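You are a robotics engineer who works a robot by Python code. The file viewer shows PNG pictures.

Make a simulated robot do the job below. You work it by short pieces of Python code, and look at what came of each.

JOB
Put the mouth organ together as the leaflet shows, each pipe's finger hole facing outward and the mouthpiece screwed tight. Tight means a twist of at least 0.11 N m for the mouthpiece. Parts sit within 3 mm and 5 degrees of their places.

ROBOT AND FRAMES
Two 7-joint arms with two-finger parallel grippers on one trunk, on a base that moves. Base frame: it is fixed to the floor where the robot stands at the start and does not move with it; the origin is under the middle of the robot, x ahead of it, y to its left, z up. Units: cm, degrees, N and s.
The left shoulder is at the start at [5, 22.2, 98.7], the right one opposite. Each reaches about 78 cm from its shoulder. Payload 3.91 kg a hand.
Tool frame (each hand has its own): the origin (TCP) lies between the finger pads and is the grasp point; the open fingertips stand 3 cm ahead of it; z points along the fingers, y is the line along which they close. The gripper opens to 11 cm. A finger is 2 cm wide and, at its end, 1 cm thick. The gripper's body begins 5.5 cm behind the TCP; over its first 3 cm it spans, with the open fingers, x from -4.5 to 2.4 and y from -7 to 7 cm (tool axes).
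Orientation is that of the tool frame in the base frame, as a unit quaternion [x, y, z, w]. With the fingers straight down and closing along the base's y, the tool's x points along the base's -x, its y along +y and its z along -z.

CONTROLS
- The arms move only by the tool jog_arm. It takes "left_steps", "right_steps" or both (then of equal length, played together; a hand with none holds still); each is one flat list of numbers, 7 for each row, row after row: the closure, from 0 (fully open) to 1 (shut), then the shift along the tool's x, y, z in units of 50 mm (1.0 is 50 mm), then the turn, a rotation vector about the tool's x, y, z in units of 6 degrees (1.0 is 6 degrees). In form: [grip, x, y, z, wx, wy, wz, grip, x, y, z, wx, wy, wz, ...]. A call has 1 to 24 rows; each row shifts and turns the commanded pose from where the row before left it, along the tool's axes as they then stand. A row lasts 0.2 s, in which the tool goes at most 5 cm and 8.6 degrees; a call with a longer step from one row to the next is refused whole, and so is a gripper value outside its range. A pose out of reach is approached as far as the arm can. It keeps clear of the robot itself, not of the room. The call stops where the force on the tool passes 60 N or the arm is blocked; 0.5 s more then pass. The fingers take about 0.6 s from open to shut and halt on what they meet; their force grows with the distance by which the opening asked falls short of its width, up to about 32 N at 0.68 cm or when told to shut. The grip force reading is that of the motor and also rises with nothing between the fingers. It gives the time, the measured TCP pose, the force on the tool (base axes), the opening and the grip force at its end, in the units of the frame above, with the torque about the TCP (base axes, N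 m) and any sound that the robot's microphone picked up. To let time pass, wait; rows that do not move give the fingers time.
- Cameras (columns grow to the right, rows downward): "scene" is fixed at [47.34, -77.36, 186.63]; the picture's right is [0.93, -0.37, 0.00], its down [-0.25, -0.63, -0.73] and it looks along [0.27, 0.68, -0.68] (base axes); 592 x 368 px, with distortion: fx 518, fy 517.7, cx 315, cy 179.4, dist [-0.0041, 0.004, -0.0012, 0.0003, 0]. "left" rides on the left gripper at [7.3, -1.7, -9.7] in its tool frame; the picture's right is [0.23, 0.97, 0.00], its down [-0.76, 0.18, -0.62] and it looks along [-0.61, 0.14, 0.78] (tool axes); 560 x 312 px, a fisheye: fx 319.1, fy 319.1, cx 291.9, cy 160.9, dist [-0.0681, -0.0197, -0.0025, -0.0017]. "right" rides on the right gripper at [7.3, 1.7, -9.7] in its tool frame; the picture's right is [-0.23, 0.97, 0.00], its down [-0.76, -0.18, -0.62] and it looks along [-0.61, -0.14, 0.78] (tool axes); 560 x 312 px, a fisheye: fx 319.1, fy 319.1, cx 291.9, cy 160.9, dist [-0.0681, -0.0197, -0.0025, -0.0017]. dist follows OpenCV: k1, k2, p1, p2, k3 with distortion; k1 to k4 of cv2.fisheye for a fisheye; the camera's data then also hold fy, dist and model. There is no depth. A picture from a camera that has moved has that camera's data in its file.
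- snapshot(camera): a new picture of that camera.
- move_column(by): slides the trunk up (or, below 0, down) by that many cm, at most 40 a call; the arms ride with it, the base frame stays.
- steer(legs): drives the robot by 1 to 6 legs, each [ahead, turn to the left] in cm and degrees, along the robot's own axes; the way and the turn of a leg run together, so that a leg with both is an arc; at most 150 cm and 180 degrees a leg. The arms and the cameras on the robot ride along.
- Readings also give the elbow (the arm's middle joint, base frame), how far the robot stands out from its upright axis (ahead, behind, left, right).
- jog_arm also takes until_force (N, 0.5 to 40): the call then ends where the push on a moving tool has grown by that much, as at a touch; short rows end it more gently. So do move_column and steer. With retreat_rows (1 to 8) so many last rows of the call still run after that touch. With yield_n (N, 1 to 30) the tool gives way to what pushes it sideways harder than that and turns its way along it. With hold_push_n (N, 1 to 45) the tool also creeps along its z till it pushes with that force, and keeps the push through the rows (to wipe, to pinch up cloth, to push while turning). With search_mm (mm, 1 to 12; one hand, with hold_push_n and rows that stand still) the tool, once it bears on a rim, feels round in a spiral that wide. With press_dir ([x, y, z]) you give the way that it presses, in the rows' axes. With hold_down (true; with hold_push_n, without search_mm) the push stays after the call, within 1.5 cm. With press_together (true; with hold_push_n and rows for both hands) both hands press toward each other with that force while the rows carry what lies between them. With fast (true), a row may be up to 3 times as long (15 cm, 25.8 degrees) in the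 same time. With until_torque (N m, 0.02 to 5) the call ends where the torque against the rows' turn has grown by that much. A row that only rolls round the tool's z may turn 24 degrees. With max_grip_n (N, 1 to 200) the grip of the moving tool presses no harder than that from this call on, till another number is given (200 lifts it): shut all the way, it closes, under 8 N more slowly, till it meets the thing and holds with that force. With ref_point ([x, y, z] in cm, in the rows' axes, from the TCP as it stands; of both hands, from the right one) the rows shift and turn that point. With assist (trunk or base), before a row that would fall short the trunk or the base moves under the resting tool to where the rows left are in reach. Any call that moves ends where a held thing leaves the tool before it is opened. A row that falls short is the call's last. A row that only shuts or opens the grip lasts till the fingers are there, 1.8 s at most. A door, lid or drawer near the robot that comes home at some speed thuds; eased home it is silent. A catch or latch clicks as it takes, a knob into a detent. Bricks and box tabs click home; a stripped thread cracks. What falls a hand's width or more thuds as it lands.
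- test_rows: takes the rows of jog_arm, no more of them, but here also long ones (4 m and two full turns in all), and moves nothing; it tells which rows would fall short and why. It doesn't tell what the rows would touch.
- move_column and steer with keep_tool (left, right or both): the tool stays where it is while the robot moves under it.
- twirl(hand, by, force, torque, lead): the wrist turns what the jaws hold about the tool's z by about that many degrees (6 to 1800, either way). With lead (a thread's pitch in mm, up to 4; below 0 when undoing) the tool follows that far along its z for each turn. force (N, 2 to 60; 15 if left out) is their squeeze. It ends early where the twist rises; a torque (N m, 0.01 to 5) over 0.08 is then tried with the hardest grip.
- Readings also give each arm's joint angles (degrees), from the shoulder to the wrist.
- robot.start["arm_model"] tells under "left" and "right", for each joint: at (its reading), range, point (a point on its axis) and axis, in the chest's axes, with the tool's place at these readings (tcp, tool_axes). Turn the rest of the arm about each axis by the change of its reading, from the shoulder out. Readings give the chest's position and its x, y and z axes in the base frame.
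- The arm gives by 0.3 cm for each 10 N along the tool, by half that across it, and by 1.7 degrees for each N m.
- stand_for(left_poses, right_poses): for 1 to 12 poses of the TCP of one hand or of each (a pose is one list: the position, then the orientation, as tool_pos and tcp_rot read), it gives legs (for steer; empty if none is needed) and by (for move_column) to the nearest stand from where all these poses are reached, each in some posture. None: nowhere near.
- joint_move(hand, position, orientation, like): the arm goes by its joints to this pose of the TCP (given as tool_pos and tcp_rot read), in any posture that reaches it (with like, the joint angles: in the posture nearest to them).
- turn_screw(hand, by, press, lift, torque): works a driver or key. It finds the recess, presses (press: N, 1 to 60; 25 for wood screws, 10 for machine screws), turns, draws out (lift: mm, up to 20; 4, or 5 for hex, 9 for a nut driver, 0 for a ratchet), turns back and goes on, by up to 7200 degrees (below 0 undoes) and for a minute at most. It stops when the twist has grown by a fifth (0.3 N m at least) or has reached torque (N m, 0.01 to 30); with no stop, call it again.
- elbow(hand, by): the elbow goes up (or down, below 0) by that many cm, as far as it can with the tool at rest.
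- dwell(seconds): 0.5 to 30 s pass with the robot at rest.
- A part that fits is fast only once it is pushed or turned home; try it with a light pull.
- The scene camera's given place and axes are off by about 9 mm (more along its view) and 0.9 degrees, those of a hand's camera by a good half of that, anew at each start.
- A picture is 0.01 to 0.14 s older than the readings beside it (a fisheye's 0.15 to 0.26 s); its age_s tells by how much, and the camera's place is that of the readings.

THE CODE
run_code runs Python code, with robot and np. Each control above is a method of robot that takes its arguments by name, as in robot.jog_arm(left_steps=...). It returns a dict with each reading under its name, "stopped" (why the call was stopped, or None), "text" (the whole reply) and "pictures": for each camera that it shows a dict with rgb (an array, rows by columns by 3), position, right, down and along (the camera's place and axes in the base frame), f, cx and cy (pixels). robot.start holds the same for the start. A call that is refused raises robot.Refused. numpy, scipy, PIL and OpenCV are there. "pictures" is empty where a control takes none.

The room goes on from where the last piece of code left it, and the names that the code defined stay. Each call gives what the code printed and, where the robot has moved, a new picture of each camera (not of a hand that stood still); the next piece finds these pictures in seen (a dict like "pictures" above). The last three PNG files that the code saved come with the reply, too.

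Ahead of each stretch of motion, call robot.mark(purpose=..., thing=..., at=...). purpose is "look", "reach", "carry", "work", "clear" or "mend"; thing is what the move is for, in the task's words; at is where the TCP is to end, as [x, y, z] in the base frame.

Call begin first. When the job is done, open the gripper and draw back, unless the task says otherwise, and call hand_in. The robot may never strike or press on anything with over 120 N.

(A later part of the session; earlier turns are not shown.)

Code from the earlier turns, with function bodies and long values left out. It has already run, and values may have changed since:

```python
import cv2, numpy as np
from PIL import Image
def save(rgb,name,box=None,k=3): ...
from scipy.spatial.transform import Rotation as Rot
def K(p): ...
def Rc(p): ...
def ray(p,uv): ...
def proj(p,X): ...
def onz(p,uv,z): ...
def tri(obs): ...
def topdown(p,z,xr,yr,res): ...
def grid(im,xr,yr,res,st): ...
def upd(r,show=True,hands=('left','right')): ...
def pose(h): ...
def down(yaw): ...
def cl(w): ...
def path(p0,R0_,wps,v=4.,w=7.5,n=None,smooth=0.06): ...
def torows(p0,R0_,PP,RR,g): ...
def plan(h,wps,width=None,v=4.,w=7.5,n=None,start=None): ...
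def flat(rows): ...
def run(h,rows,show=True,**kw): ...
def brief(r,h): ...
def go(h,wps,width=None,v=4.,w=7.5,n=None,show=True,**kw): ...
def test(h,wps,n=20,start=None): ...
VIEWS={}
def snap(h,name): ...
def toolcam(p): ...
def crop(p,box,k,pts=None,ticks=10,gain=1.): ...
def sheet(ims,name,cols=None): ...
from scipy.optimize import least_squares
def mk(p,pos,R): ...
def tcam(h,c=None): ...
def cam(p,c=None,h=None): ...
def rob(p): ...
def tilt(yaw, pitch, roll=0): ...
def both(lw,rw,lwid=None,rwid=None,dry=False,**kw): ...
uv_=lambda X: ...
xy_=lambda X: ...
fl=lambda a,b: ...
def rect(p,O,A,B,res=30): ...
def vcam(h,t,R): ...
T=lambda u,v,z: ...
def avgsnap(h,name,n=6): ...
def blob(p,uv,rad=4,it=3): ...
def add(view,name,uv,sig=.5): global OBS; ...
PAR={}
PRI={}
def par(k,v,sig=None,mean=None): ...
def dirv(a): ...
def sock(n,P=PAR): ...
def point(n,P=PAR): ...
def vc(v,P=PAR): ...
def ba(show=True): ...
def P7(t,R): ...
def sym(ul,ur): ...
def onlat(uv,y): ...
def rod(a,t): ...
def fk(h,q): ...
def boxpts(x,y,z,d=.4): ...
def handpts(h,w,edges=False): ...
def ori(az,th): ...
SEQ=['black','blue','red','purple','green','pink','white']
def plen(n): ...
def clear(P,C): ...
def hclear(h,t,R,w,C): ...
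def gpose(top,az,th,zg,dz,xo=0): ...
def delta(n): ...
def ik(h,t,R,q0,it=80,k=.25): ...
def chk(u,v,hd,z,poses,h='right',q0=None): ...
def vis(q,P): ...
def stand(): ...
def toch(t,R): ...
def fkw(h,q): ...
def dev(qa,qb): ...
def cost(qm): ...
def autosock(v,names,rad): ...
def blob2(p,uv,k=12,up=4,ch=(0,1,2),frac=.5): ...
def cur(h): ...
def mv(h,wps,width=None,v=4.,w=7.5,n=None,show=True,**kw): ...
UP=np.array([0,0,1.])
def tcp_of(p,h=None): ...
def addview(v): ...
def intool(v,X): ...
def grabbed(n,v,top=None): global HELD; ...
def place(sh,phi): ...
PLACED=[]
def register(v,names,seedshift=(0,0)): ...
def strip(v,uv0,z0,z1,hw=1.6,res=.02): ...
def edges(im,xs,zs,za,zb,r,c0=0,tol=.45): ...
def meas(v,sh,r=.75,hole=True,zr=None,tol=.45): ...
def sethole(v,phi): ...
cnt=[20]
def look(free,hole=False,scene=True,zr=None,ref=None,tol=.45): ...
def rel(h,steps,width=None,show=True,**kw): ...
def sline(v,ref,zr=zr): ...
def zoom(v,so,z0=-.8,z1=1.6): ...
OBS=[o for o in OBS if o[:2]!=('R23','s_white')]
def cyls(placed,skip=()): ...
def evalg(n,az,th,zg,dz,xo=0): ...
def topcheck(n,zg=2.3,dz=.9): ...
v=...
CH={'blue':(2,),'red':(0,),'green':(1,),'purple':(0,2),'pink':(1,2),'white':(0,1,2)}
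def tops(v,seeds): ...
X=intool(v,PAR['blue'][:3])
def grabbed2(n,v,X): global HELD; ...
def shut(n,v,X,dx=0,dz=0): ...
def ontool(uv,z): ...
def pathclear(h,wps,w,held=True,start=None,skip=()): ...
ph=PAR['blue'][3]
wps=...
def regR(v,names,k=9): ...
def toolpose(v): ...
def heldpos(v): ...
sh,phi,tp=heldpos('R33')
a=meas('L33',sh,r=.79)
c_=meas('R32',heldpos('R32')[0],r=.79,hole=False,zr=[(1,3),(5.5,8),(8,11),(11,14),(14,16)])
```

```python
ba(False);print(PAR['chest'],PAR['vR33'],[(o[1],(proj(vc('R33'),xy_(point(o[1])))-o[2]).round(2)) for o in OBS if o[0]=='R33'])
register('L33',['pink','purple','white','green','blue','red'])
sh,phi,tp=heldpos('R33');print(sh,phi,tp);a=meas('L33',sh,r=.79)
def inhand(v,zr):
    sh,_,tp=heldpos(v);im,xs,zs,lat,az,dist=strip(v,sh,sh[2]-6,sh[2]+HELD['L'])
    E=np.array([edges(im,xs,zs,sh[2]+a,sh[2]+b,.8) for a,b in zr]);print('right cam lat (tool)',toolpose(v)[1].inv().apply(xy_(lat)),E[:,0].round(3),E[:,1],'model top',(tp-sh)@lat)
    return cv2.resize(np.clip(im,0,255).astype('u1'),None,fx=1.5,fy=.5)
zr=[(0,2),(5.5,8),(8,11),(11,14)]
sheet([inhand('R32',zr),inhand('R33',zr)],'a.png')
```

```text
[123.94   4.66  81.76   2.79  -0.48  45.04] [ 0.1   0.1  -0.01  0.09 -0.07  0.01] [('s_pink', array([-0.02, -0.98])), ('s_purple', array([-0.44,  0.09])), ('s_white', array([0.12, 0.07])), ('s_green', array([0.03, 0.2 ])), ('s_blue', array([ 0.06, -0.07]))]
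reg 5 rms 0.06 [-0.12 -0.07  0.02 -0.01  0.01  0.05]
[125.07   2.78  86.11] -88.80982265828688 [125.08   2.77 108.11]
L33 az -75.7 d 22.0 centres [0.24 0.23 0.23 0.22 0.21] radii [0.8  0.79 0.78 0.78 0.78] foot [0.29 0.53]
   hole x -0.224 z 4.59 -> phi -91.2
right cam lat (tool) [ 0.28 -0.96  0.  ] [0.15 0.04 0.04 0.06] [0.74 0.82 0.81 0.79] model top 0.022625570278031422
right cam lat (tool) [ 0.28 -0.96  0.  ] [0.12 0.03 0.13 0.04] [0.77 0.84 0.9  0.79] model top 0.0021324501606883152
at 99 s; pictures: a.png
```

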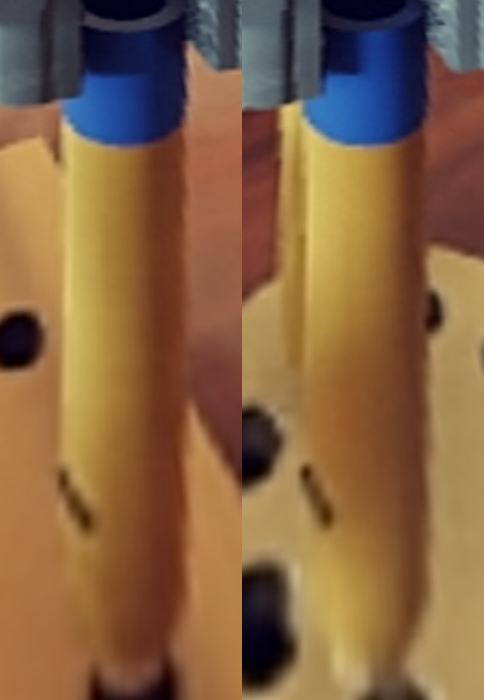

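```python
OBS=[o for o in OBS if o[:2]!=('R33','s_pink')]
def tiltfix(dx,dy=0):
    a=HELD['ax']-np.array([dx,dy,0])/HELD['L'];HELD['ax']=a/np.linalg.norm(a)
def sethole(v,phi): HELD['hd']=toolpose(v)[1].inv().apply(xy_(dirv(phi)))
tiltfix(.29);sethole('R33',-91.2)
def look(free,hole=False,zr=None,ref=None,tol=.45,rfree=(),scene=False):
    cnt[0]+=1;k=str(cnt[0]);avgsnap('right','R'+k,4);avgsnap('left','L'+k,6);addview('R'+k)
    if rfree: regR('R'+k,rfree)
    sh,phi,tp=heldpos('R'+k);H=HELD;tip=sh+(sh-tp)*2.2/H['L'];print('view',k,'model shoulder',sh,'phi %.1f'%phi,'top',tp)
    if ref is not None: print('model tip - socket',tip-ref);sh=np.r_[ref[:2],sh[2]]
    register('L'+k,free);a=meas('L'+k,sh,r=.79,hole=hole,zr=zr,tol=tol);a['tip']=tip
    if ref is not None: print('model lateral %.3f along %.3f'%((tip-ref)@a['lat'],(tip-ref)@dirv(a['az'])))
    ims=[a['im'],crop(VIEWS['L'+k],(90,0,210,170),5,gain=1.2)[::-1,::-1],np.vstack([zoom('L'+k,sh*[1,1,0]+[0,0,PAR['chest'][2]])[:,:400],crop(VIEWS['R'+k],(250,0,330,90),5,gain=1.2)])]
    H_=min(i.shape[0] for i in ims);Image.fromarray(np.hstack([i[:H_] for i in ims])).save('a.png');return k,a
so,an=sock('blue')
tg=place(so+[0,0,2.55],an);wps=[place(so+[.6,-.6,3.2],an+8),tg]
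st=toolpose('R33')
if pathclear('right',wps,1.45,start=st)>.3:
    robot.mark(purpose='carry',thing='blue pipe',at=list(tg[0]))
    run('right',plan('right',wps,v=1.5,w=6,start=st),until_force=4)
    k,a=look(['pink','purple','white','green','red'],ref=so,rfree=['pink','purple','white','green'],hole=True)
```

```text
clearance fingers/body/pipe [(0.64, 'black'), (3.67, 'black'), (0.54, 'black')]
time: 101.8
right_tool_pos: [118.89, 26.86, 107.76]
right_tcp_rot: [0.887, -0.461, -0.006, -0.004]
right_ft_force: [0.0, 0.2, -0.3]
right_ft_torque: [0.01, -0.03, 0.01]
right_grip_width: 1.43
right_grip_force: 31.7
right_joint angles: [116.7, 32.5, -106.9, 101.3, -68.5, 85.0, -16.2]
right_elbow: [111.49, 54.34, 129.39]
right joints allow a turn about the tool's z of: [210.0, -160.0]
robot x, y, heading: [157.33, 48.66, -135.4]
chest position: [157.58, 48.5, 117.72]
stops so far: 2
noise 6.522030234103073
noise 2.849385627680384
regR ['pink', 'purple', 'white', 'green'] rms 0.14 [ 0.02  0.04  0.03  0.03 -0.02  0.06]
view 34 model shoulder [121.82   2.6   84.22] phi -135.3 top [121.84   2.58 106.22]
model tip - socket [-0.13 -0.1   0.25]
reg 4 rms 0.13 [-0.11 -0.04  0.03  0.01  0.02  0.06]
L34 az -68.0 d 22.9 centres [-0.07 -0.04 -0.04 -0.04 -0.05] radii [0.84 0.82 0.81 0.81 0.81] foot [-0.21  0.49]
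   hole x -0.726 z 4.68 -> phi -129.9
model lateral -0.152 along 0.041
at 102 s; pictures: scene, right, a.png
```

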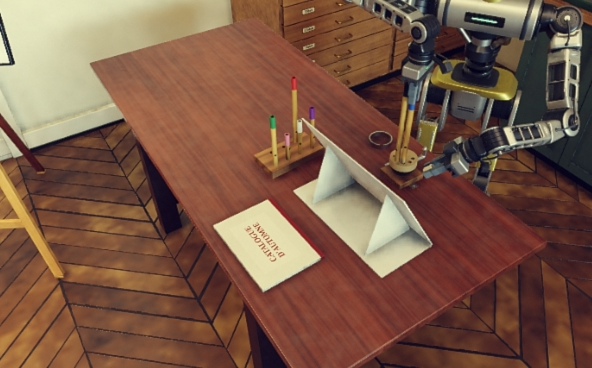

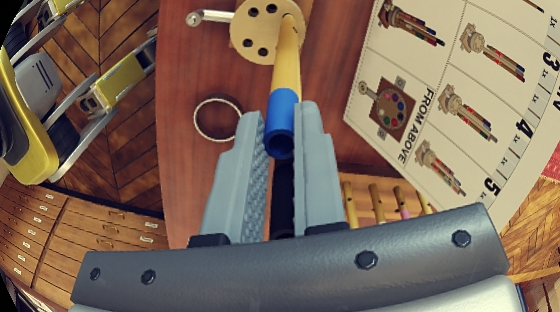

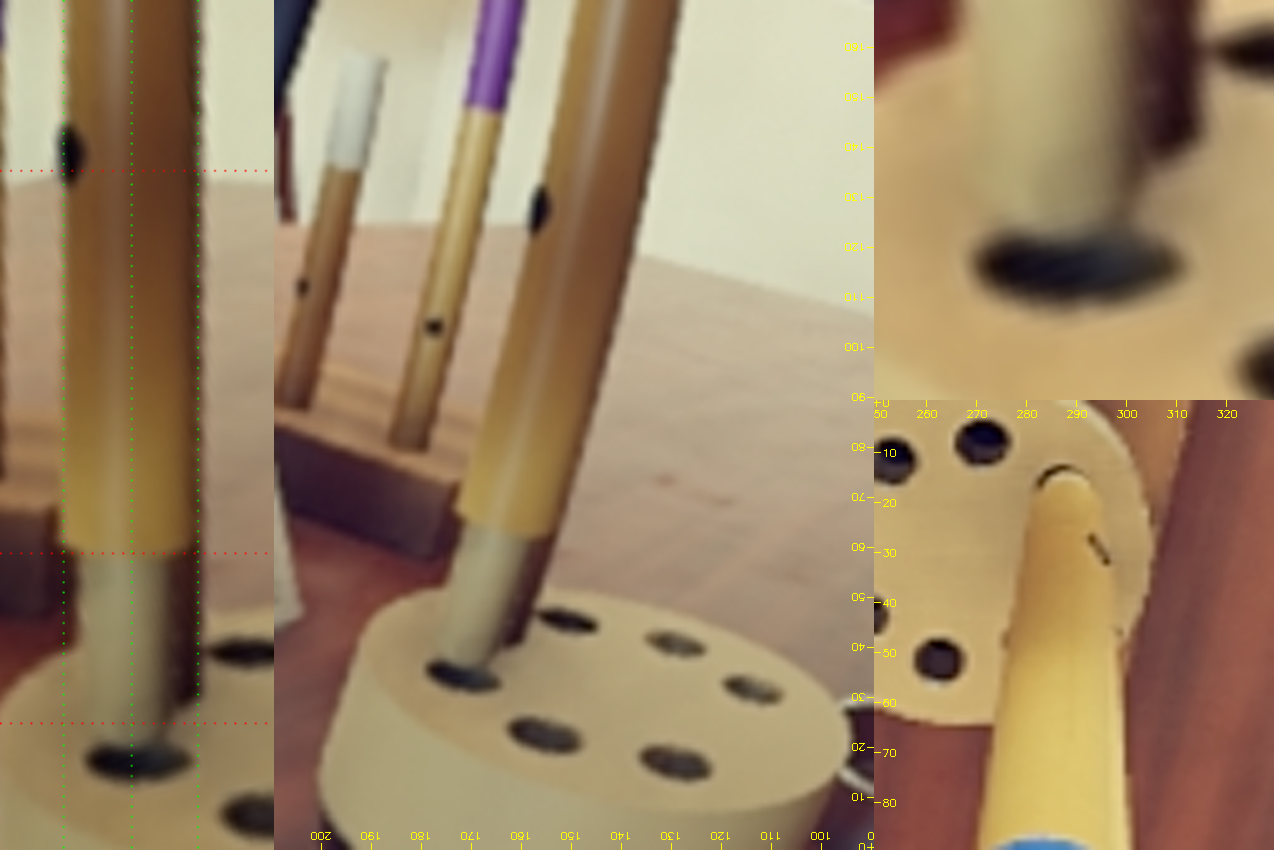

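```python
def insert(n,corr,gap,turn=0):
    so,an=sock(n);robot.mark(purpose='work',thing=n+' pipe',at=list(place(so,an)[0]))
    z0=cur('right')[0][2]
    r=rel('right',[list(corr[:2])+[0,turn],[0,0,-.05],[0,0,-.15],[0,0,-.25],[0,0,-.3],[0,0,-(gap+.15)]],until_force=4,show=False)
    if r['stopped']: brief(r,'right');return False
    r=rel('right',[[0,0,-.45]]*3+[[0,0,-.2]]*6,until_force=12)
    print('went down',z0-cur('right')[0][2]);return True
ok=insert('blue',.09*a['lat']-.01*dirv(a['az']),.27)
k,a=look(['pink','purple','white','green'],ref=so,rfree=['pink','purple','white','green'],hole=True)
```

```text
time: 105.6
right_tool_pos: [119.27, 26.78, 105.2]
right_tcp_rot: [0.888, -0.459, -0.006, -0.003]
right_ft_force: [0.3, 0.2, -0.3]
right_ft_torque: [0.0, -0.01, 0.01]
right_grip_width: 1.42
right_grip_force: 32.0
right_joint angles: [114.2, 32.6, -108.0, 102.7, -71.3, 82.4, -15.1]
right_elbow: [111.07, 54.08, 127.45]
right joints allow a turn about the tool's z of: [200.0, -160.0]
robot x, y, heading: [157.33, 48.66, -135.4]
chest position: [157.59, 48.51, 117.71]
stops so far: 2
stopped in row 8 (right hand): the force on the tool changed by as much as was asked; the commanded pose now lies on the row's line, as far along as the tool got
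went down 2.5101067414277196
noise 6.046630436168911
noise 3.0177036077728676
regR ['pink', 'purple', 'white', 'green'] rms 0.08 [-0.12  0.05  0.01  0.03  0.07  0.01]
view 35 model shoulder [121.88   2.52  81.71] phi -135.2 top [121.96   2.51 103.71]
model tip - socket [-0.08 -0.18 -2.26]
reg 4 rms 0.11 [-0.14 -0.06 -0.03 -0.03  0.01  0.06]
L35 az -68.1 d 22.9 centres [-0.02 -0.02 -0.01  0.02  0.  ] radii [0.81 0.81 0.81 0.77 0.78] foot [-0.16  0.44]
   hole x -0.729 z 4.50 -> phi -130.5
model lateral -0.139 along 0.141
at 106 s; pictures: scene, right, a.png
```

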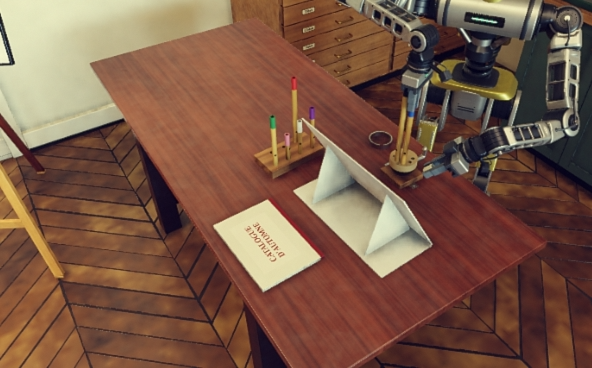

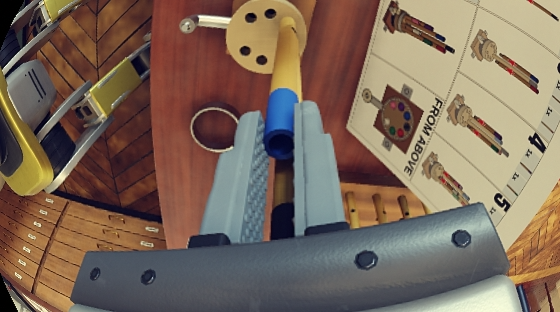

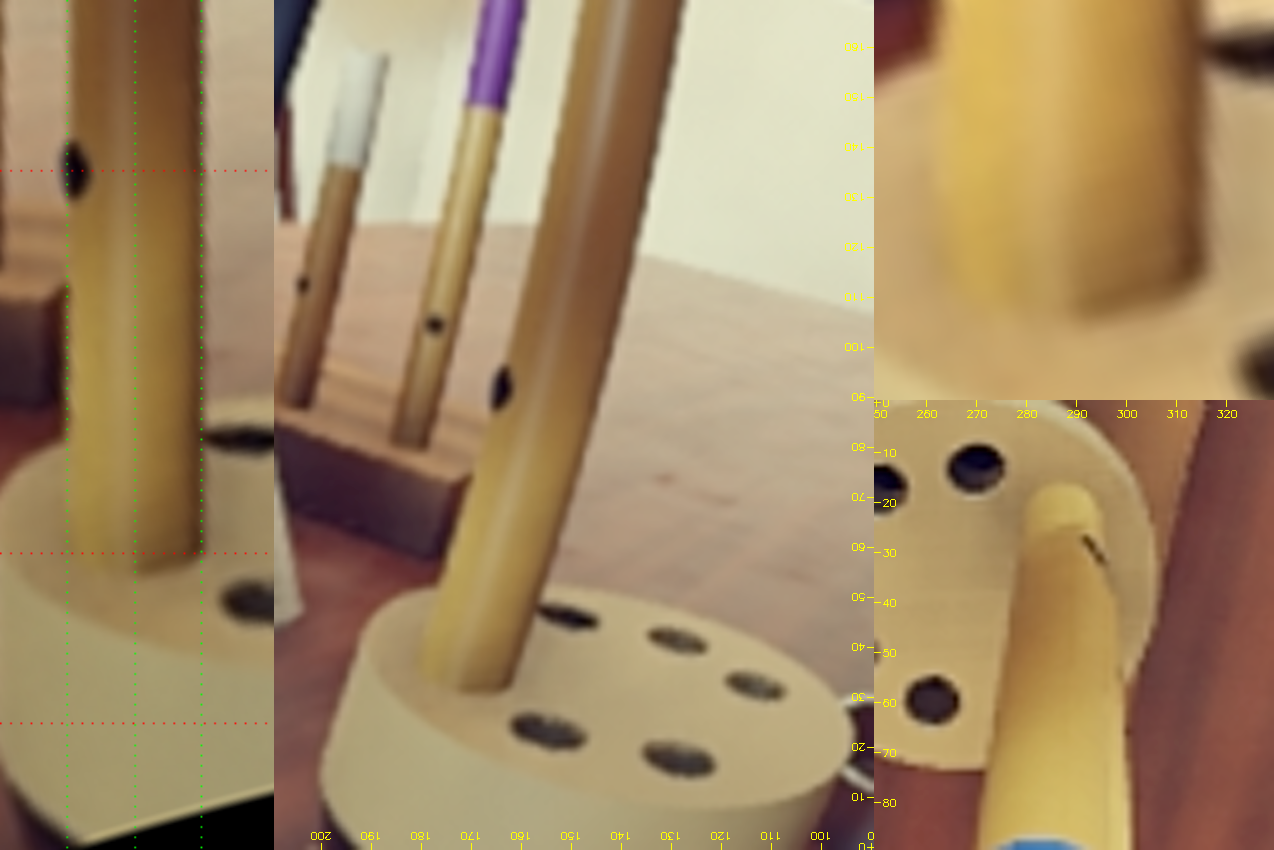

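```python
r=rel('right',[[0,0,.08]]*3+[[0,0,0]]*3,until_force=2.5)
p=avgsnap('left','Ltmp',4);register('Ltmp',['pink','purple','white','green']);sheet([zoom('L35',so),zoom('Ltmp',so)],'a.png')
```

```text
time: 106.9
right_tool_pos: [119.06, 26.99, 105.59]
right_tcp_rot: [0.888, -0.459, -0.006, -0.004]
right_ft_force: [0.1, 0.6, -0.4]
right_mean force: [0.0, 0.04, 0.07]
right_ft_torque: [0.02, -0.05, -0.03]
right_grip_width: 1.42
right_grip_force: 32.3
right_joint angles: [114.3, 32.7, -107.8, 102.7, -71.0, 82.7, -15.2]
right_elbow: [111.21, 54.14, 127.95]
right joints allow a turn about the tool's z of: [200.0, -160.0]
robot x, y, heading: [157.33, 48.66, -135.4]
chest position: [157.58, 48.5, 117.72]
stops so far: 2
noise 3.649421123137547
reg 4 rms 0.12 [-0.12 -0.04  0.03  0.01  0.02  0.07]
at 107 s; pictures: scene, a.png
```

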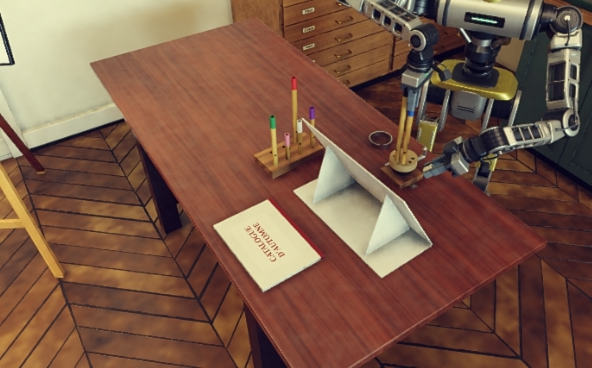

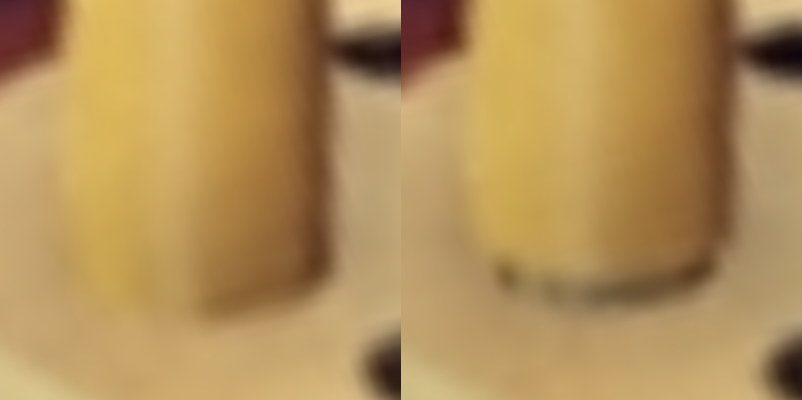

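```python
rel('right',[[0,0,-.2]]*4,until_force=6,show=False)
def release_to(n,nxt,wps,name,w0=2.6):
    t,R=cur('right');PLACED.append(n)
    c=pathclear('right',wps,w0,held=False,start=(t,R))
    if c<.3 or 'every row' not in test('right',wps,n=24)['text']: PLACED.pop();return False
    robot.mark(purpose='clear',thing=n+' pipe',at=list(wps[0][0]))
    run('right',[[cl(2.0),0,0,0,0,0,0],[cl(w0),0,0,0,0,0,0]]+plan('right',wps[:1],width=w0,v=2,start=(t,R)),show=False)
    cnt[0]+=1;avgsnap('left','L%d'%cnt[0],4);avgsnap('right','R%d'%cnt[0],2);print('released view',cnt[0])
    robot.mark(purpose='reach',thing=name,at=list(wps[-1][0]))
    mv('right',wps[1:],width=3.2,v=3.5);return True
g=gpose(PAR['red'][:3],20,0,1.5,1.7);t,R=cur('right')
wps=[(t+xy_([.1,-.3,3.2]),R),(t+xy_([-3.5,-.5,5]),ori(-60,0)),(t+xy_([-8,8,5]),ori(-40,0)),(g[0]+xy_([1,-3,7.5]),ori(15,0)),(g[0]+5*UP,g[1]),g]
if release_to('blue','red',wps,'red pipe'): v,X=topcheck('red')
```

```text
clearance fingers/body/pipe [(-0.36, 'black'), (1.4, 'black'), (9, None)]
at 108 s; pictures: scene
```

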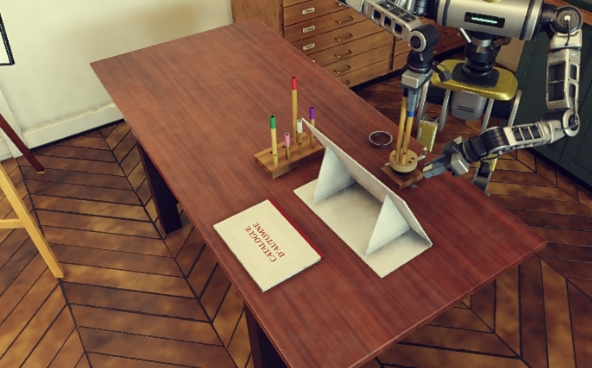

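```python
wps=[(t+xy_([.1,-.3,9.3]),R),(t+xy_([-8,12,9.5]),ori(-35,0)),(g[0]+xy_([1,-3,8]),ori(15,0)),(g[0]+5*UP,g[1]),g]
if release_to('blue','red',wps,'red pipe'): v,X=topcheck('red')
```

```text
clearance fingers/body/pipe [(0.47, 'blue'), (1.4, 'black'), (9, None)]
every row is in reach
noise 2.3633864000806715
noise 2.9640462835775336
released view 36
time: 113.7
right_tool_pos: [93.65, 56.21, 101.76]
right_tcp_rot: [0.963, 0.271, 0.001, 0.003]
right_ft_force: [-0.2, 0.2, 0.0]
right_ft_torque: [0.0, 0.01, -0.01]
right_grip_width: 3.26
right_grip_force: 0.0
right_joint angles: [106.0, 81.3, -102.9, 87.4, -87.5, 93.0, -160.9]
right_elbow: [113.45, 77.03, 119.08]
right joints allow a turn about the tool's z of: [330.0, -10.0]
robot x, y, heading: [157.33, 48.66, -135.4]
chest position: [157.58, 48.5, 117.72]
stops so far: 2
noise 4.71163103067456
R37 pred [281.65 169.08] seen [279.79 163.1 ] top in tool: model [-0.08  0.09 -0.24] seen [ 0.23  0.09 -0.24]
at 114 s; pictures: scene, right, a.png
```

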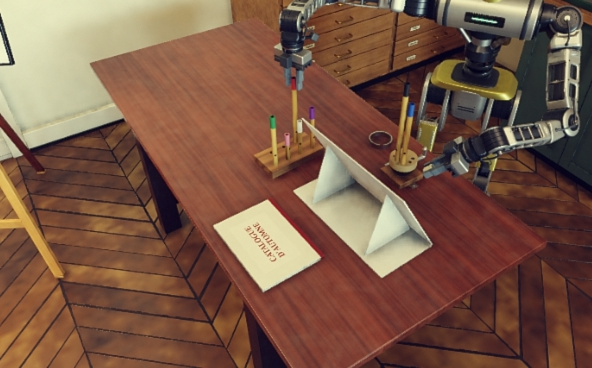

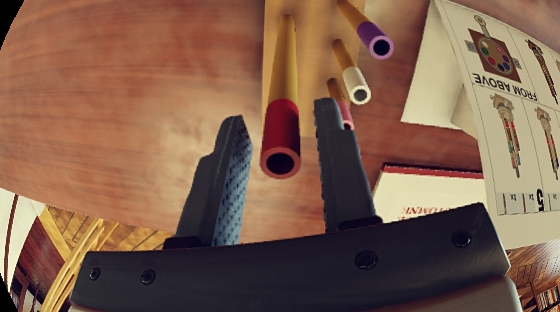

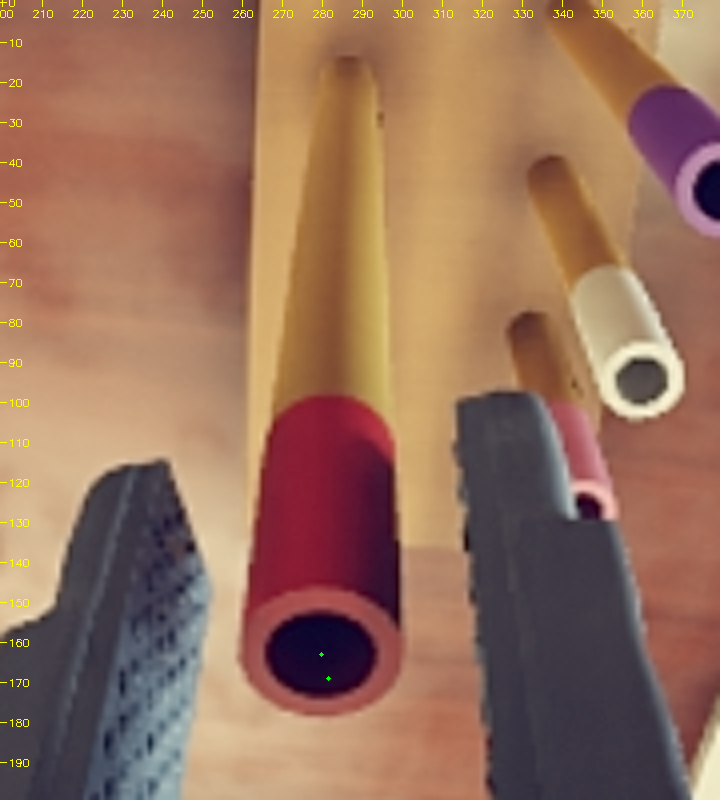

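```python
tops(v,dict(red=((279.8,163.1),20),purple=((380,47),13),white=((360,94.5),10)))
PRI['fing']=(np.array([1,3,0.]),np.array([.04,.15,.06]))
ba(False);print([(k,PAR[k]) for k in('vR9','vR31','v'+v,'right','left','fing','red','chest')]);X=intool(v,PAR['red'][:3]);print(X)
def shut(n,v,X,dx=0,dz=0):
    r=run('right',[[cl(2.9),dx/5,X[1]/5,dz/5,0,0,0],[cl(2.5),0,0,0,0,0,0],[cl(2.1),0,0,0,0,0,0],[1,0,0,0,0,0,0]],max_grip_n=30)
    grabbed2(n,v,[X[0]-dx,0,X[2]-dz]);print(HELD)
    t,R=cur('right');robot.mark(purpose='carry',thing=n+' pipe',at=list(t+4.5*UP))
    if 1.3<r['right_grip_width']<1.7: r=rel('right',[[0,0,.5]]+[[0,0,1.]]*4,until_force=12)
    cnt[0]+=1;p=avgsnap('right','R%d'%cnt[0],3);H=HELD;print('view',cnt[0])
    sheet([crop(p,(230,0,340,200),5,proj(tcam('right'),[H['top'],H['top']-H['L']*H['ax'],H['top']-(H['L']+2.2)*H['ax']]),gain=1.3)],'a.png')
shut('red',v,X)
```

```text
red [279.78 163.1 ]
purple [381.03  47.14]
white [360.    94.68]
[('vR9', array([-0.01,  0.03, -0.  ,  0.  ,  0.01, -0.01])), ('vR31', array([-0.02,  0.08,  0.18, -0.06,  0.05,  0.02])), ('vR37', array([-0.05, -0.04,  0.16,  0.03,  0.01,  0.03])), ('right', array([ 0.38,  0.56, -0.25,  0.16,  0.  , -0.53])), ('left', array([-0.09,  0.23, -0.61,  0.09, -0.14, -0.  ])), ('fing', array([0.98, 2.77, 0.07])), ('red', array([103.06,  36.1 , 102.03, -91.53])), ('chest', array([123.96,   4.65,  81.87,   2.8 ,  -0.53,  45.01]))]
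[ 0.    0.03 -0.14]
time: 114.9
right_tool_pos: [93.63, 56.17, 101.77]
right_tcp_rot: [0.963, 0.271, 0.001, 0.003]
right_ft_force: [0.7, 0.1, -0.7]
right_mean force: [-0.02, -0.02, -0.17]
right_ft_torque: [0.02, 0.03, 0.02]
right_grip_width: 1.5
right_grip_force: 31.6
right_joint angles: [106.0, 81.3, -102.8, 87.4, -87.5, 93.0, -160.9]
right_elbow: [113.41, 77.13, 119.14]
right joints allow a turn about the tool's z of: [330.0, -10.0]
robot x, y, heading: [157.33, 48.66, -135.4]
chest position: [157.58, 48.5, 117.72]
stops so far: 2
{'n': 'red', 'top': array([ 0.  ,  0.  , -0.14]), 'ax': array([ 0.,  0., -1.]), 'hd': array([-0.37,  0.93,  0.  ]), 'L': 25}
time: 117.2
right_tool_pos: [93.71, 55.89, 106.35]
right_tcp_rot: [0.963, 0.271, 0.001, 0.003]
right_ft_force: [-0.1, 0.0, -0.8]
right_ft_torque: [-0.02, -0.01, -0.01]
right_grip_width: 1.5
right_grip_force: 31.7
right_joint angles: [114.6, 79.7, -104.7, 85.8, -86.1, 99.7, -161.0]
right_elbow: [113.33, 76.61, 120.56]
right joints allow a turn about the tool's z of: [330.0, -10.0]
robot x, y, heading: [157.33, 48.66, -135.4]
chest position: [157.58, 48.5, 117.71]
stops so far: 2
noise 7.751077010837635
view 38
at 117 s; pictures: scene, right, a.png
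```

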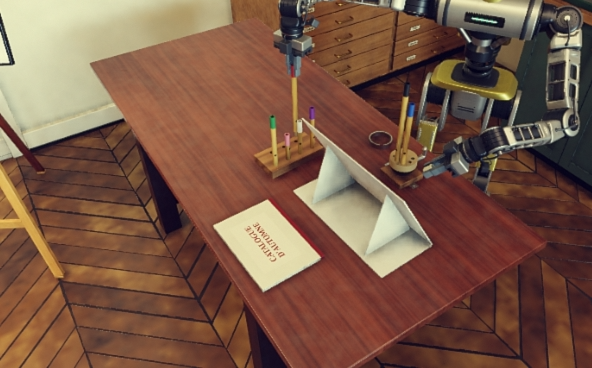

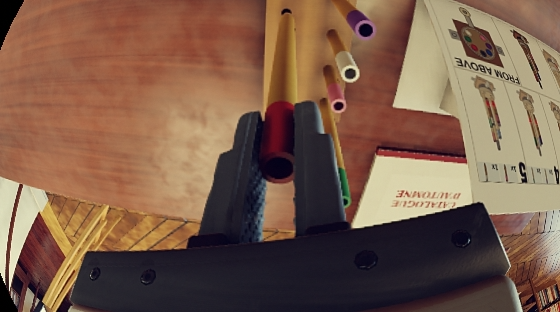

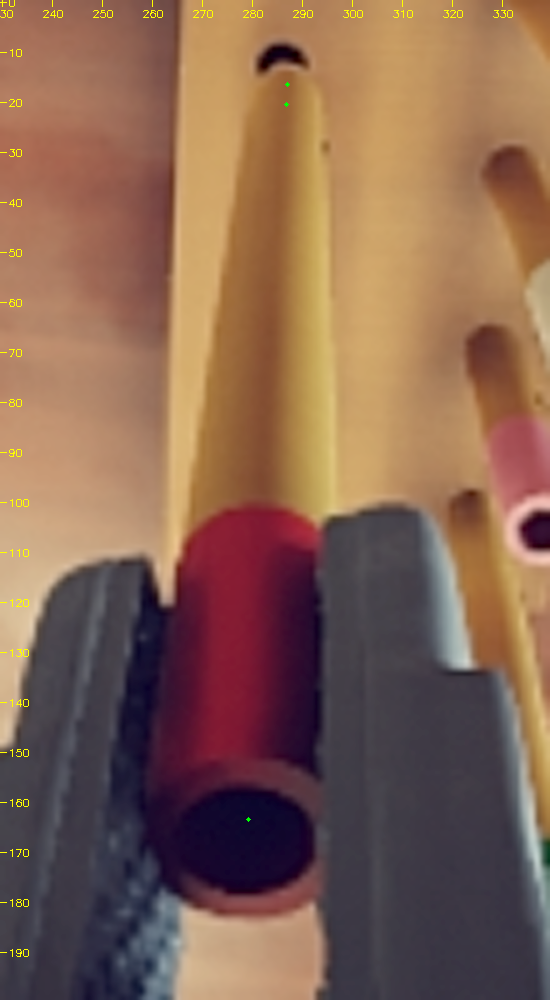

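```python
PRI['fing']=(np.array([1,3,0.]),np.array([.04,.05,.06]))
for k_ in('vR9','vR31','vR37'): PRI[k_]=(np.array([0,0,.25,0,0,0]),np.array([.07,.07,.12,.07,.07,.07]))
ba(False);print(PAR['right'],PAR['left'],PAR['chest'],PAR['red'],intool('R37',PAR['red'][:3]))
def onx(uv,x):
    tc=tcam('right');d=ray(tc,uv);return tc['position']+d*(x-tc['position'][0])/d[0]
X=onx((278.5,167.3),intool('R37',PAR['red'][:3])[0]);print(X);grabbed2('red','R37',X)
def mv(h,wps,width=None,v=4.,w=7.5,n=None,show=True,start=None,still=1,**kw):
    rows=plan(h,wps,width,v,w,n,start=start or cur(h));return run(h,rows+[[rows[-1][0],0,0,0,0,0,0]]*still,show,**kw)
ph=PAR['red'][3]
wps=[place((107,36.5,85),ph),place((111,34,88),ph-2),place((118,22,89),ph-8),place((122.6,9.5,86),ph-15)]
if pathclear('right',wps,1.5)>1 and 'every row' in test('right',wps)['text']:
    robot.mark(purpose='carry',thing='red pipe',at=list(wps[-1][0]))
    mv('right',wps,v=3)
    k,a=look(['pink','purple','white','green','red'],hole=True,rfree=['pink','purple','white'])
```

```text
[ 0.42  0.57 -0.13  0.19 -0.05 -0.54] [-0.05  0.22 -0.49  0.08 -0.22 -0.02] [123.95   4.65  81.8    2.79  -0.52  45.01] [103.05  36.09 101.99 -91.59] [-0.03  0.03  0.05]
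[-0.03 -0.02 -0.19]
clearance fingers/body/pipe [(1.72, 'black'), (6.53, 'black'), (3.43, 'black')]
every row is in reach
time: 120.5
right_tool_pos: [118.21, 33.9, 110.65]
right_tcp_rot: [0.99, 0.144, 0.0, -0.001]
right_ft_force: [0.0, 0.1, -0.6]
right_ft_torque: [0.04, 0.02, 0.03]
right_grip_width: 1.5
right_grip_force: 32.5
right_joint angles: [117.5, 46.8, -99.6, 113.0, -68.7, 92.7, -86.8]
right_elbow: [110.15, 61.56, 127.64]
right joints allow a turn about the tool's z of: [280.0, -90.0]
robot x, y, heading: [157.33, 48.67, -135.4]
chest position: [157.65, 48.57, 117.77]
stops so far: 2
noise 1.4466275580186132
noise 3.8538782385764523
no sockets
view 39 model shoulder [122.53   9.62  85.89] phi -106.5 top [122.55   9.48 110.89]
reg 4 rms 0.12 [-0.13 -0.07  0.03  0.01  0.02  0.07]
L39 az -74.2 d 29.3 centres [0.13 0.13 0.13 0.12 0.12] radii [0.78 0.77 0.77 0.76 0.77] foot [0.13 0.54]
   hole x -0.446 z 4.53 -> phi -106.7
at 120 s; pictures: scene, right, a.png
```

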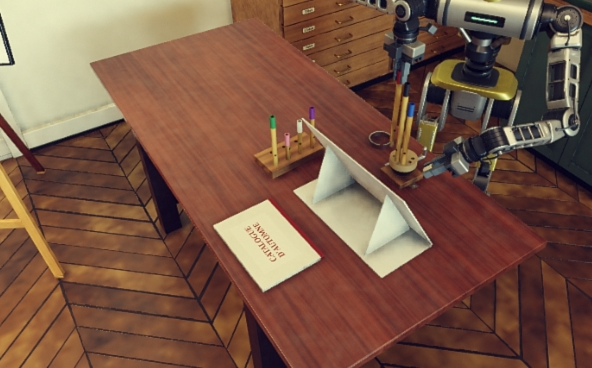

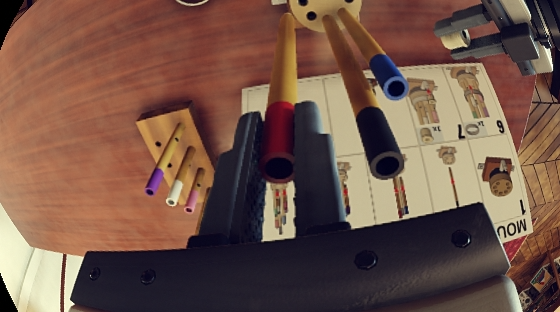

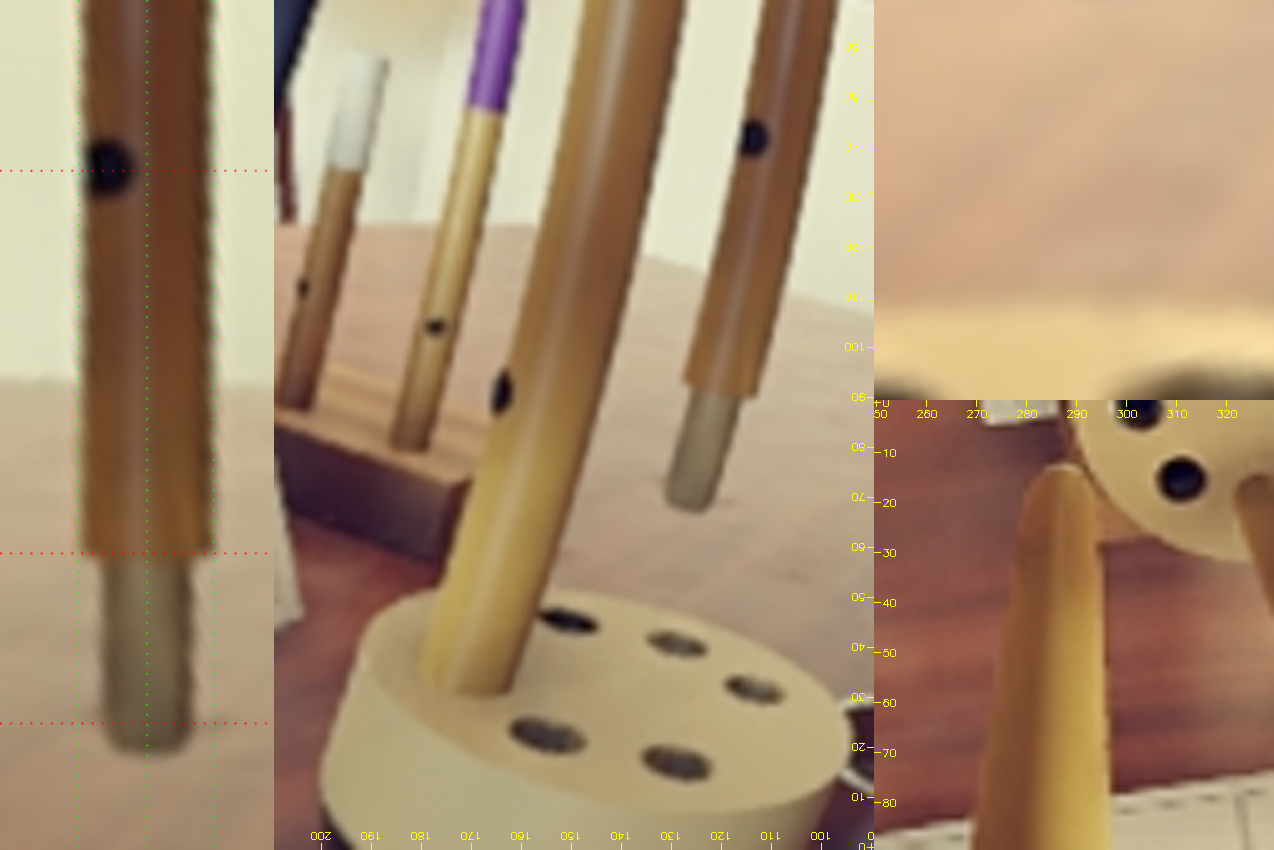

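```python
regR('R'+k,['red']);sh,phi,tp=heldpos('R'+k);a=meas('L'+k,sh,r=.79);inhand('R'+k,[(1,3),(5.5,8),(8,11),(11,14),(14,18)])
def fitx(k,a,w=1.):
    x=uv_(toolpose('R'+k)[1].apply([1,0,0]));x[2]=0;x/=np.linalg.norm(x);c=x@a['lat'];dx=a['off']*c/(c*c+.15)*w;print('dx',dx);tiltfix(dx)
fitx(k,a);sethole('R'+k,a['phi'])
so,an=sock('red')
tg=place(so+[0,0,2.6],an);wps=[place(so+[.8,2.4,3.8],an+60),place(so+[.5,1.2,3.1],an+10),tg]
st=toolpose('R'+k)
if pathclear('right',wps,1.5,start=st)>.3:
    robot.mark(purpose='carry',thing='red pipe',at=list(tg[0]))
    mv('right',wps,v=1.,w=8,start=st,until_force=4)
    k,a=look(['pink','purple','white','green'],ref=so,rfree=['pink','purple','white','green'])
```

```text
regR ['red'] rms 0.03 [ 0.04 -0.07 -0.   -0.05 -0.03  0.01]
L39 az -74.2 d 29.2 centres [0.13 0.13 0.13 0.12 0.12] radii [0.78 0.77 0.77 0.76 0.76] foot [0.13 0.54]
   hole x -0.444 z 4.54 -> phi -106.5
right cam lat (tool) [ 0.3  -0.95  0.  ] [-0.07 -0.08 -0.09 -0.12 -0.12] [0.83 0.82 0.79 0.77 0.81] model top -0.1129331731620788
dx 0.11150858984818378
clearance fingers/body/pipe [(0.51, 'black'), (4.9, 'black'), (0.54, 'black')]
time: 124.5
right_tool_pos: [118.07, 31.2, 109.07]
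right_tcp_rot: [-0.625, 0.781, 0.006, 0.001]
right_ft_force: [0.9, 0.4, -0.2]
right_ft_torque: [0.01, 0.02, 0.0]
right_grip_width: 1.5
right_grip_force: 32.2
right_joint angles: [124.4, 39.5, -112.5, 108.4, -65.2, 83.6, 29.4]
right_elbow: [111.44, 58.89, 130.79]
right joints allow a turn about the tool's z of: [160.0, -200.0]
robot x, y, heading: [157.33, 48.66, -135.4]
chest position: [157.5, 48.54, 117.74]
stops so far: 2
noise 2.750011908731694
noise 3.884822480586972
regR ['pink', 'white'] rms 0.53 [-0.01  0.04 -0.12  0.01  0.02 -0.03]
view 40 model shoulder [121.98   7.05  84.19] phi 134.2 top [121.99   6.9  109.19]
model tip - socket [-0.01  0.42  0.19]
reg 4 rms 0.11 [-0.12 -0.03  0.02  0.01  0.02  0.06]
L40 az -71.3 d 26.6 centres [0.14 0.13 0.14 0.14 0.15] radii [0.69 0.69 0.69 0.68 0.67] foot [0.07 0.5 ]
model lateral 0.124 along -0.398
at 124 s; pictures: scene, right, a.png
```

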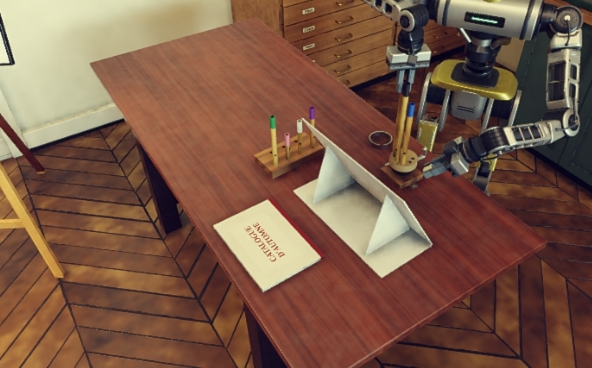

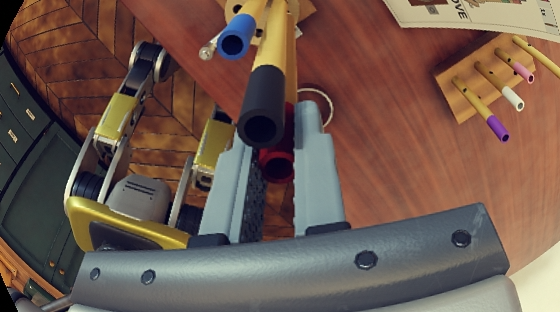

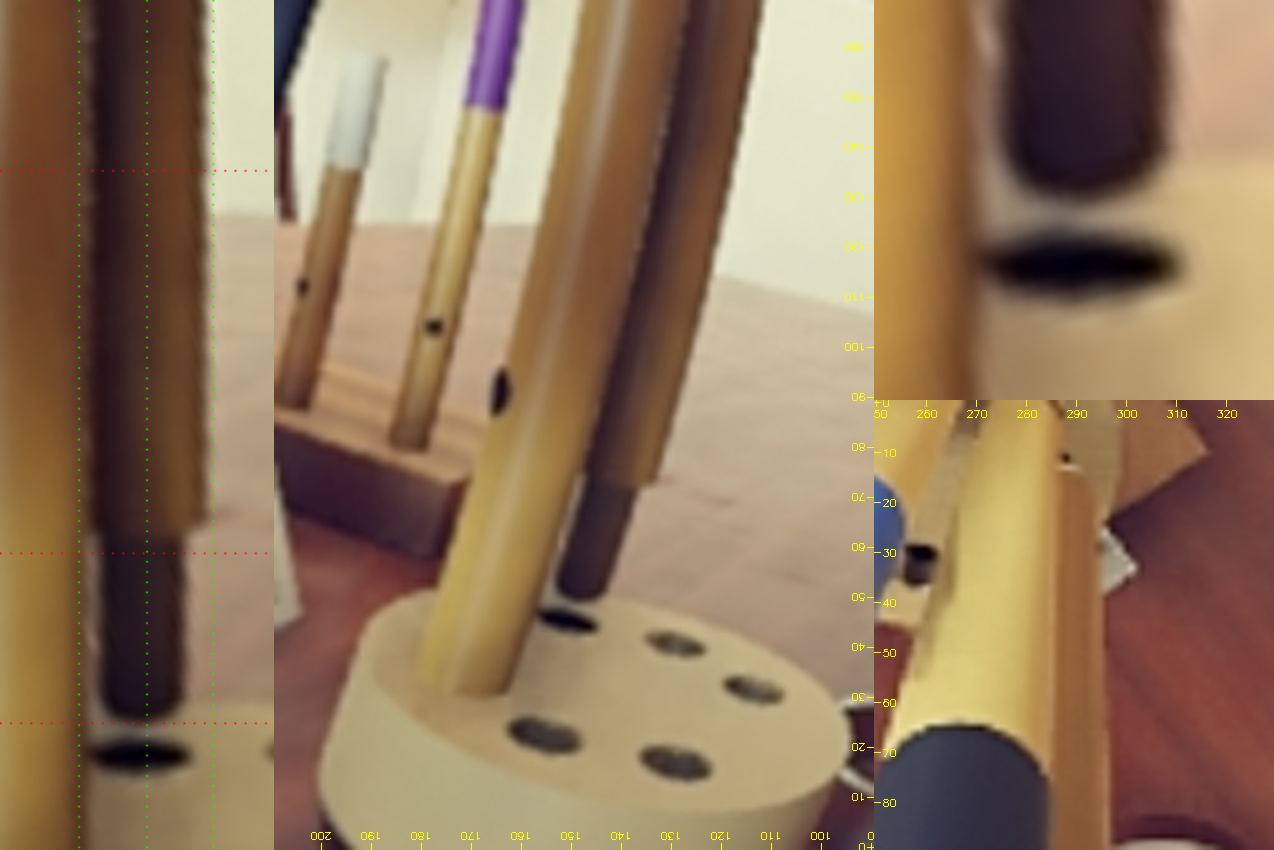

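```python
OBS=[o for o in OBS if o[0]!='R40'];PAR['vR40']=np.zeros(6)
def circ(c,r,n=40): return np.array(c)+r*np.array([dirv(x) for x in np.linspace(0,360,n,endpoint=False)])
def overlay(v,box,k_=12):
    sh,phi,tp=heldpos(v);tip=sh+(sh-tp)*2.2/HELD['L'];print('tip-socket',tip-sock(HELD['n'])[0],'top',tp,'phi',phi)
    P=np.vstack([circ(sock(n)[0],.59,20) for n in SEQ]+[circ(PAR['chest'][:3],4.4,90),circ(tip,.5,12)])
    sheet([crop(VIEWS[v],box,k_,gain=1.3),crop(VIEWS[v],box,k_,proj(vc(v),xy_(P)),gain=1.3)],'a.png')
overlay('R40',(240,0,305,45))
avgsnap('scene','S40',3);E,lat,im=sline('S40',so,[(3,5),(5,7),(7,10)]);sheet([crop(VIEWS['S40'],(380,60,430,175),8,gain=1.2)],'b.png')
```

```text
tip-socket [-0.    0.37  0.32] top [121.99   6.86 109.32] phi 134.2210644281096
noise 0.541464974462471
at 124 s; pictures: a.png, b.png
```

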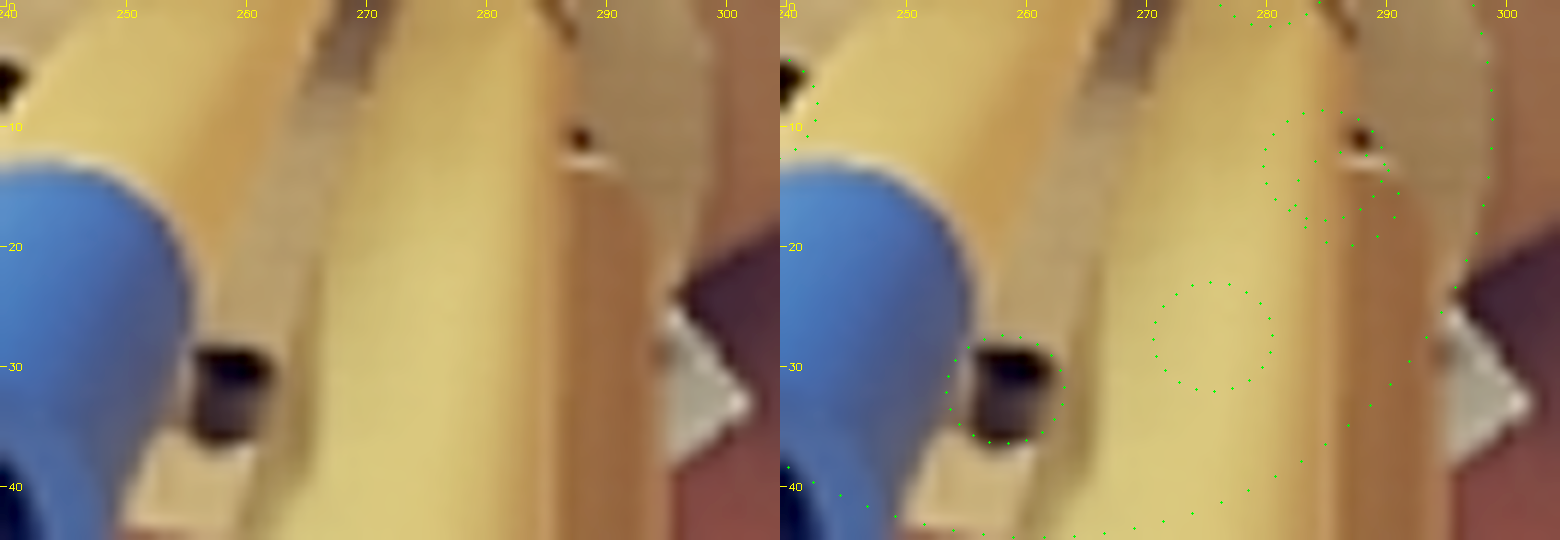

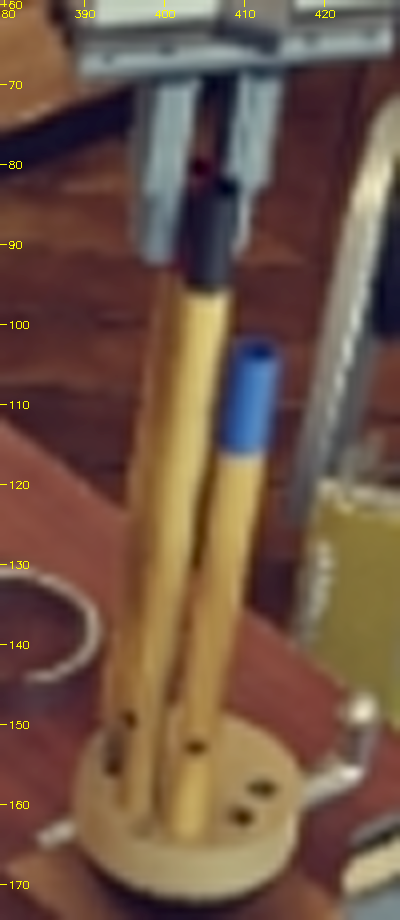

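```python
ok=insert('red',[.04,-.35],.32)
k,a=look(['pink','purple','white','green'],ref=so)
```

```text
time: 128.2
right_tool_pos: [118.3, 30.81, 106.42]
right_tcp_rot: [-0.626, 0.78, 0.004, 0.001]
right_ft_force: [0.1, 0.3, 0.9]
right_ft_torque: [-0.01, -0.09, -0.02]
right_grip_width: 1.5
right_grip_force: 31.7
right_joint angles: [122.4, 38.8, -114.8, 109.4, -67.4, 79.9, 30.2]
right_elbow: [111.37, 58.34, 129.96]
right joints allow a turn about the tool's z of: [150.0, -200.0]
robot x, y, heading: [157.33, 48.66, -135.4]
chest position: [157.59, 48.58, 117.78]
stops so far: 2
stopped in row 8 (right hand): the force on the tool changed by as much as was asked; the commanded pose now lies on the row's line, as far along as the tool got
went down 2.6585330970850833
noise 4.750691744907703
noise 4.826572079693761
view 41 model shoulder [122.04   6.47  81.66] phi 134.3 top [122.01   6.39 106.66]
model tip - socket [ 0.05 -0.18 -2.34]
reg 4 rms 0.15 [-0.14 -0.06 -0.04 -0.02  0.01  0.05]
L41 az -71.3 d 26.6 centres [0.09 0.1  0.09 0.1  0.09] radii [0.67 0.66 0.66 0.65 0.65] foot [0.01 0.58]
model lateral -0.009 along 0.183
at 128 s; pictures: scene, right, a.png
```

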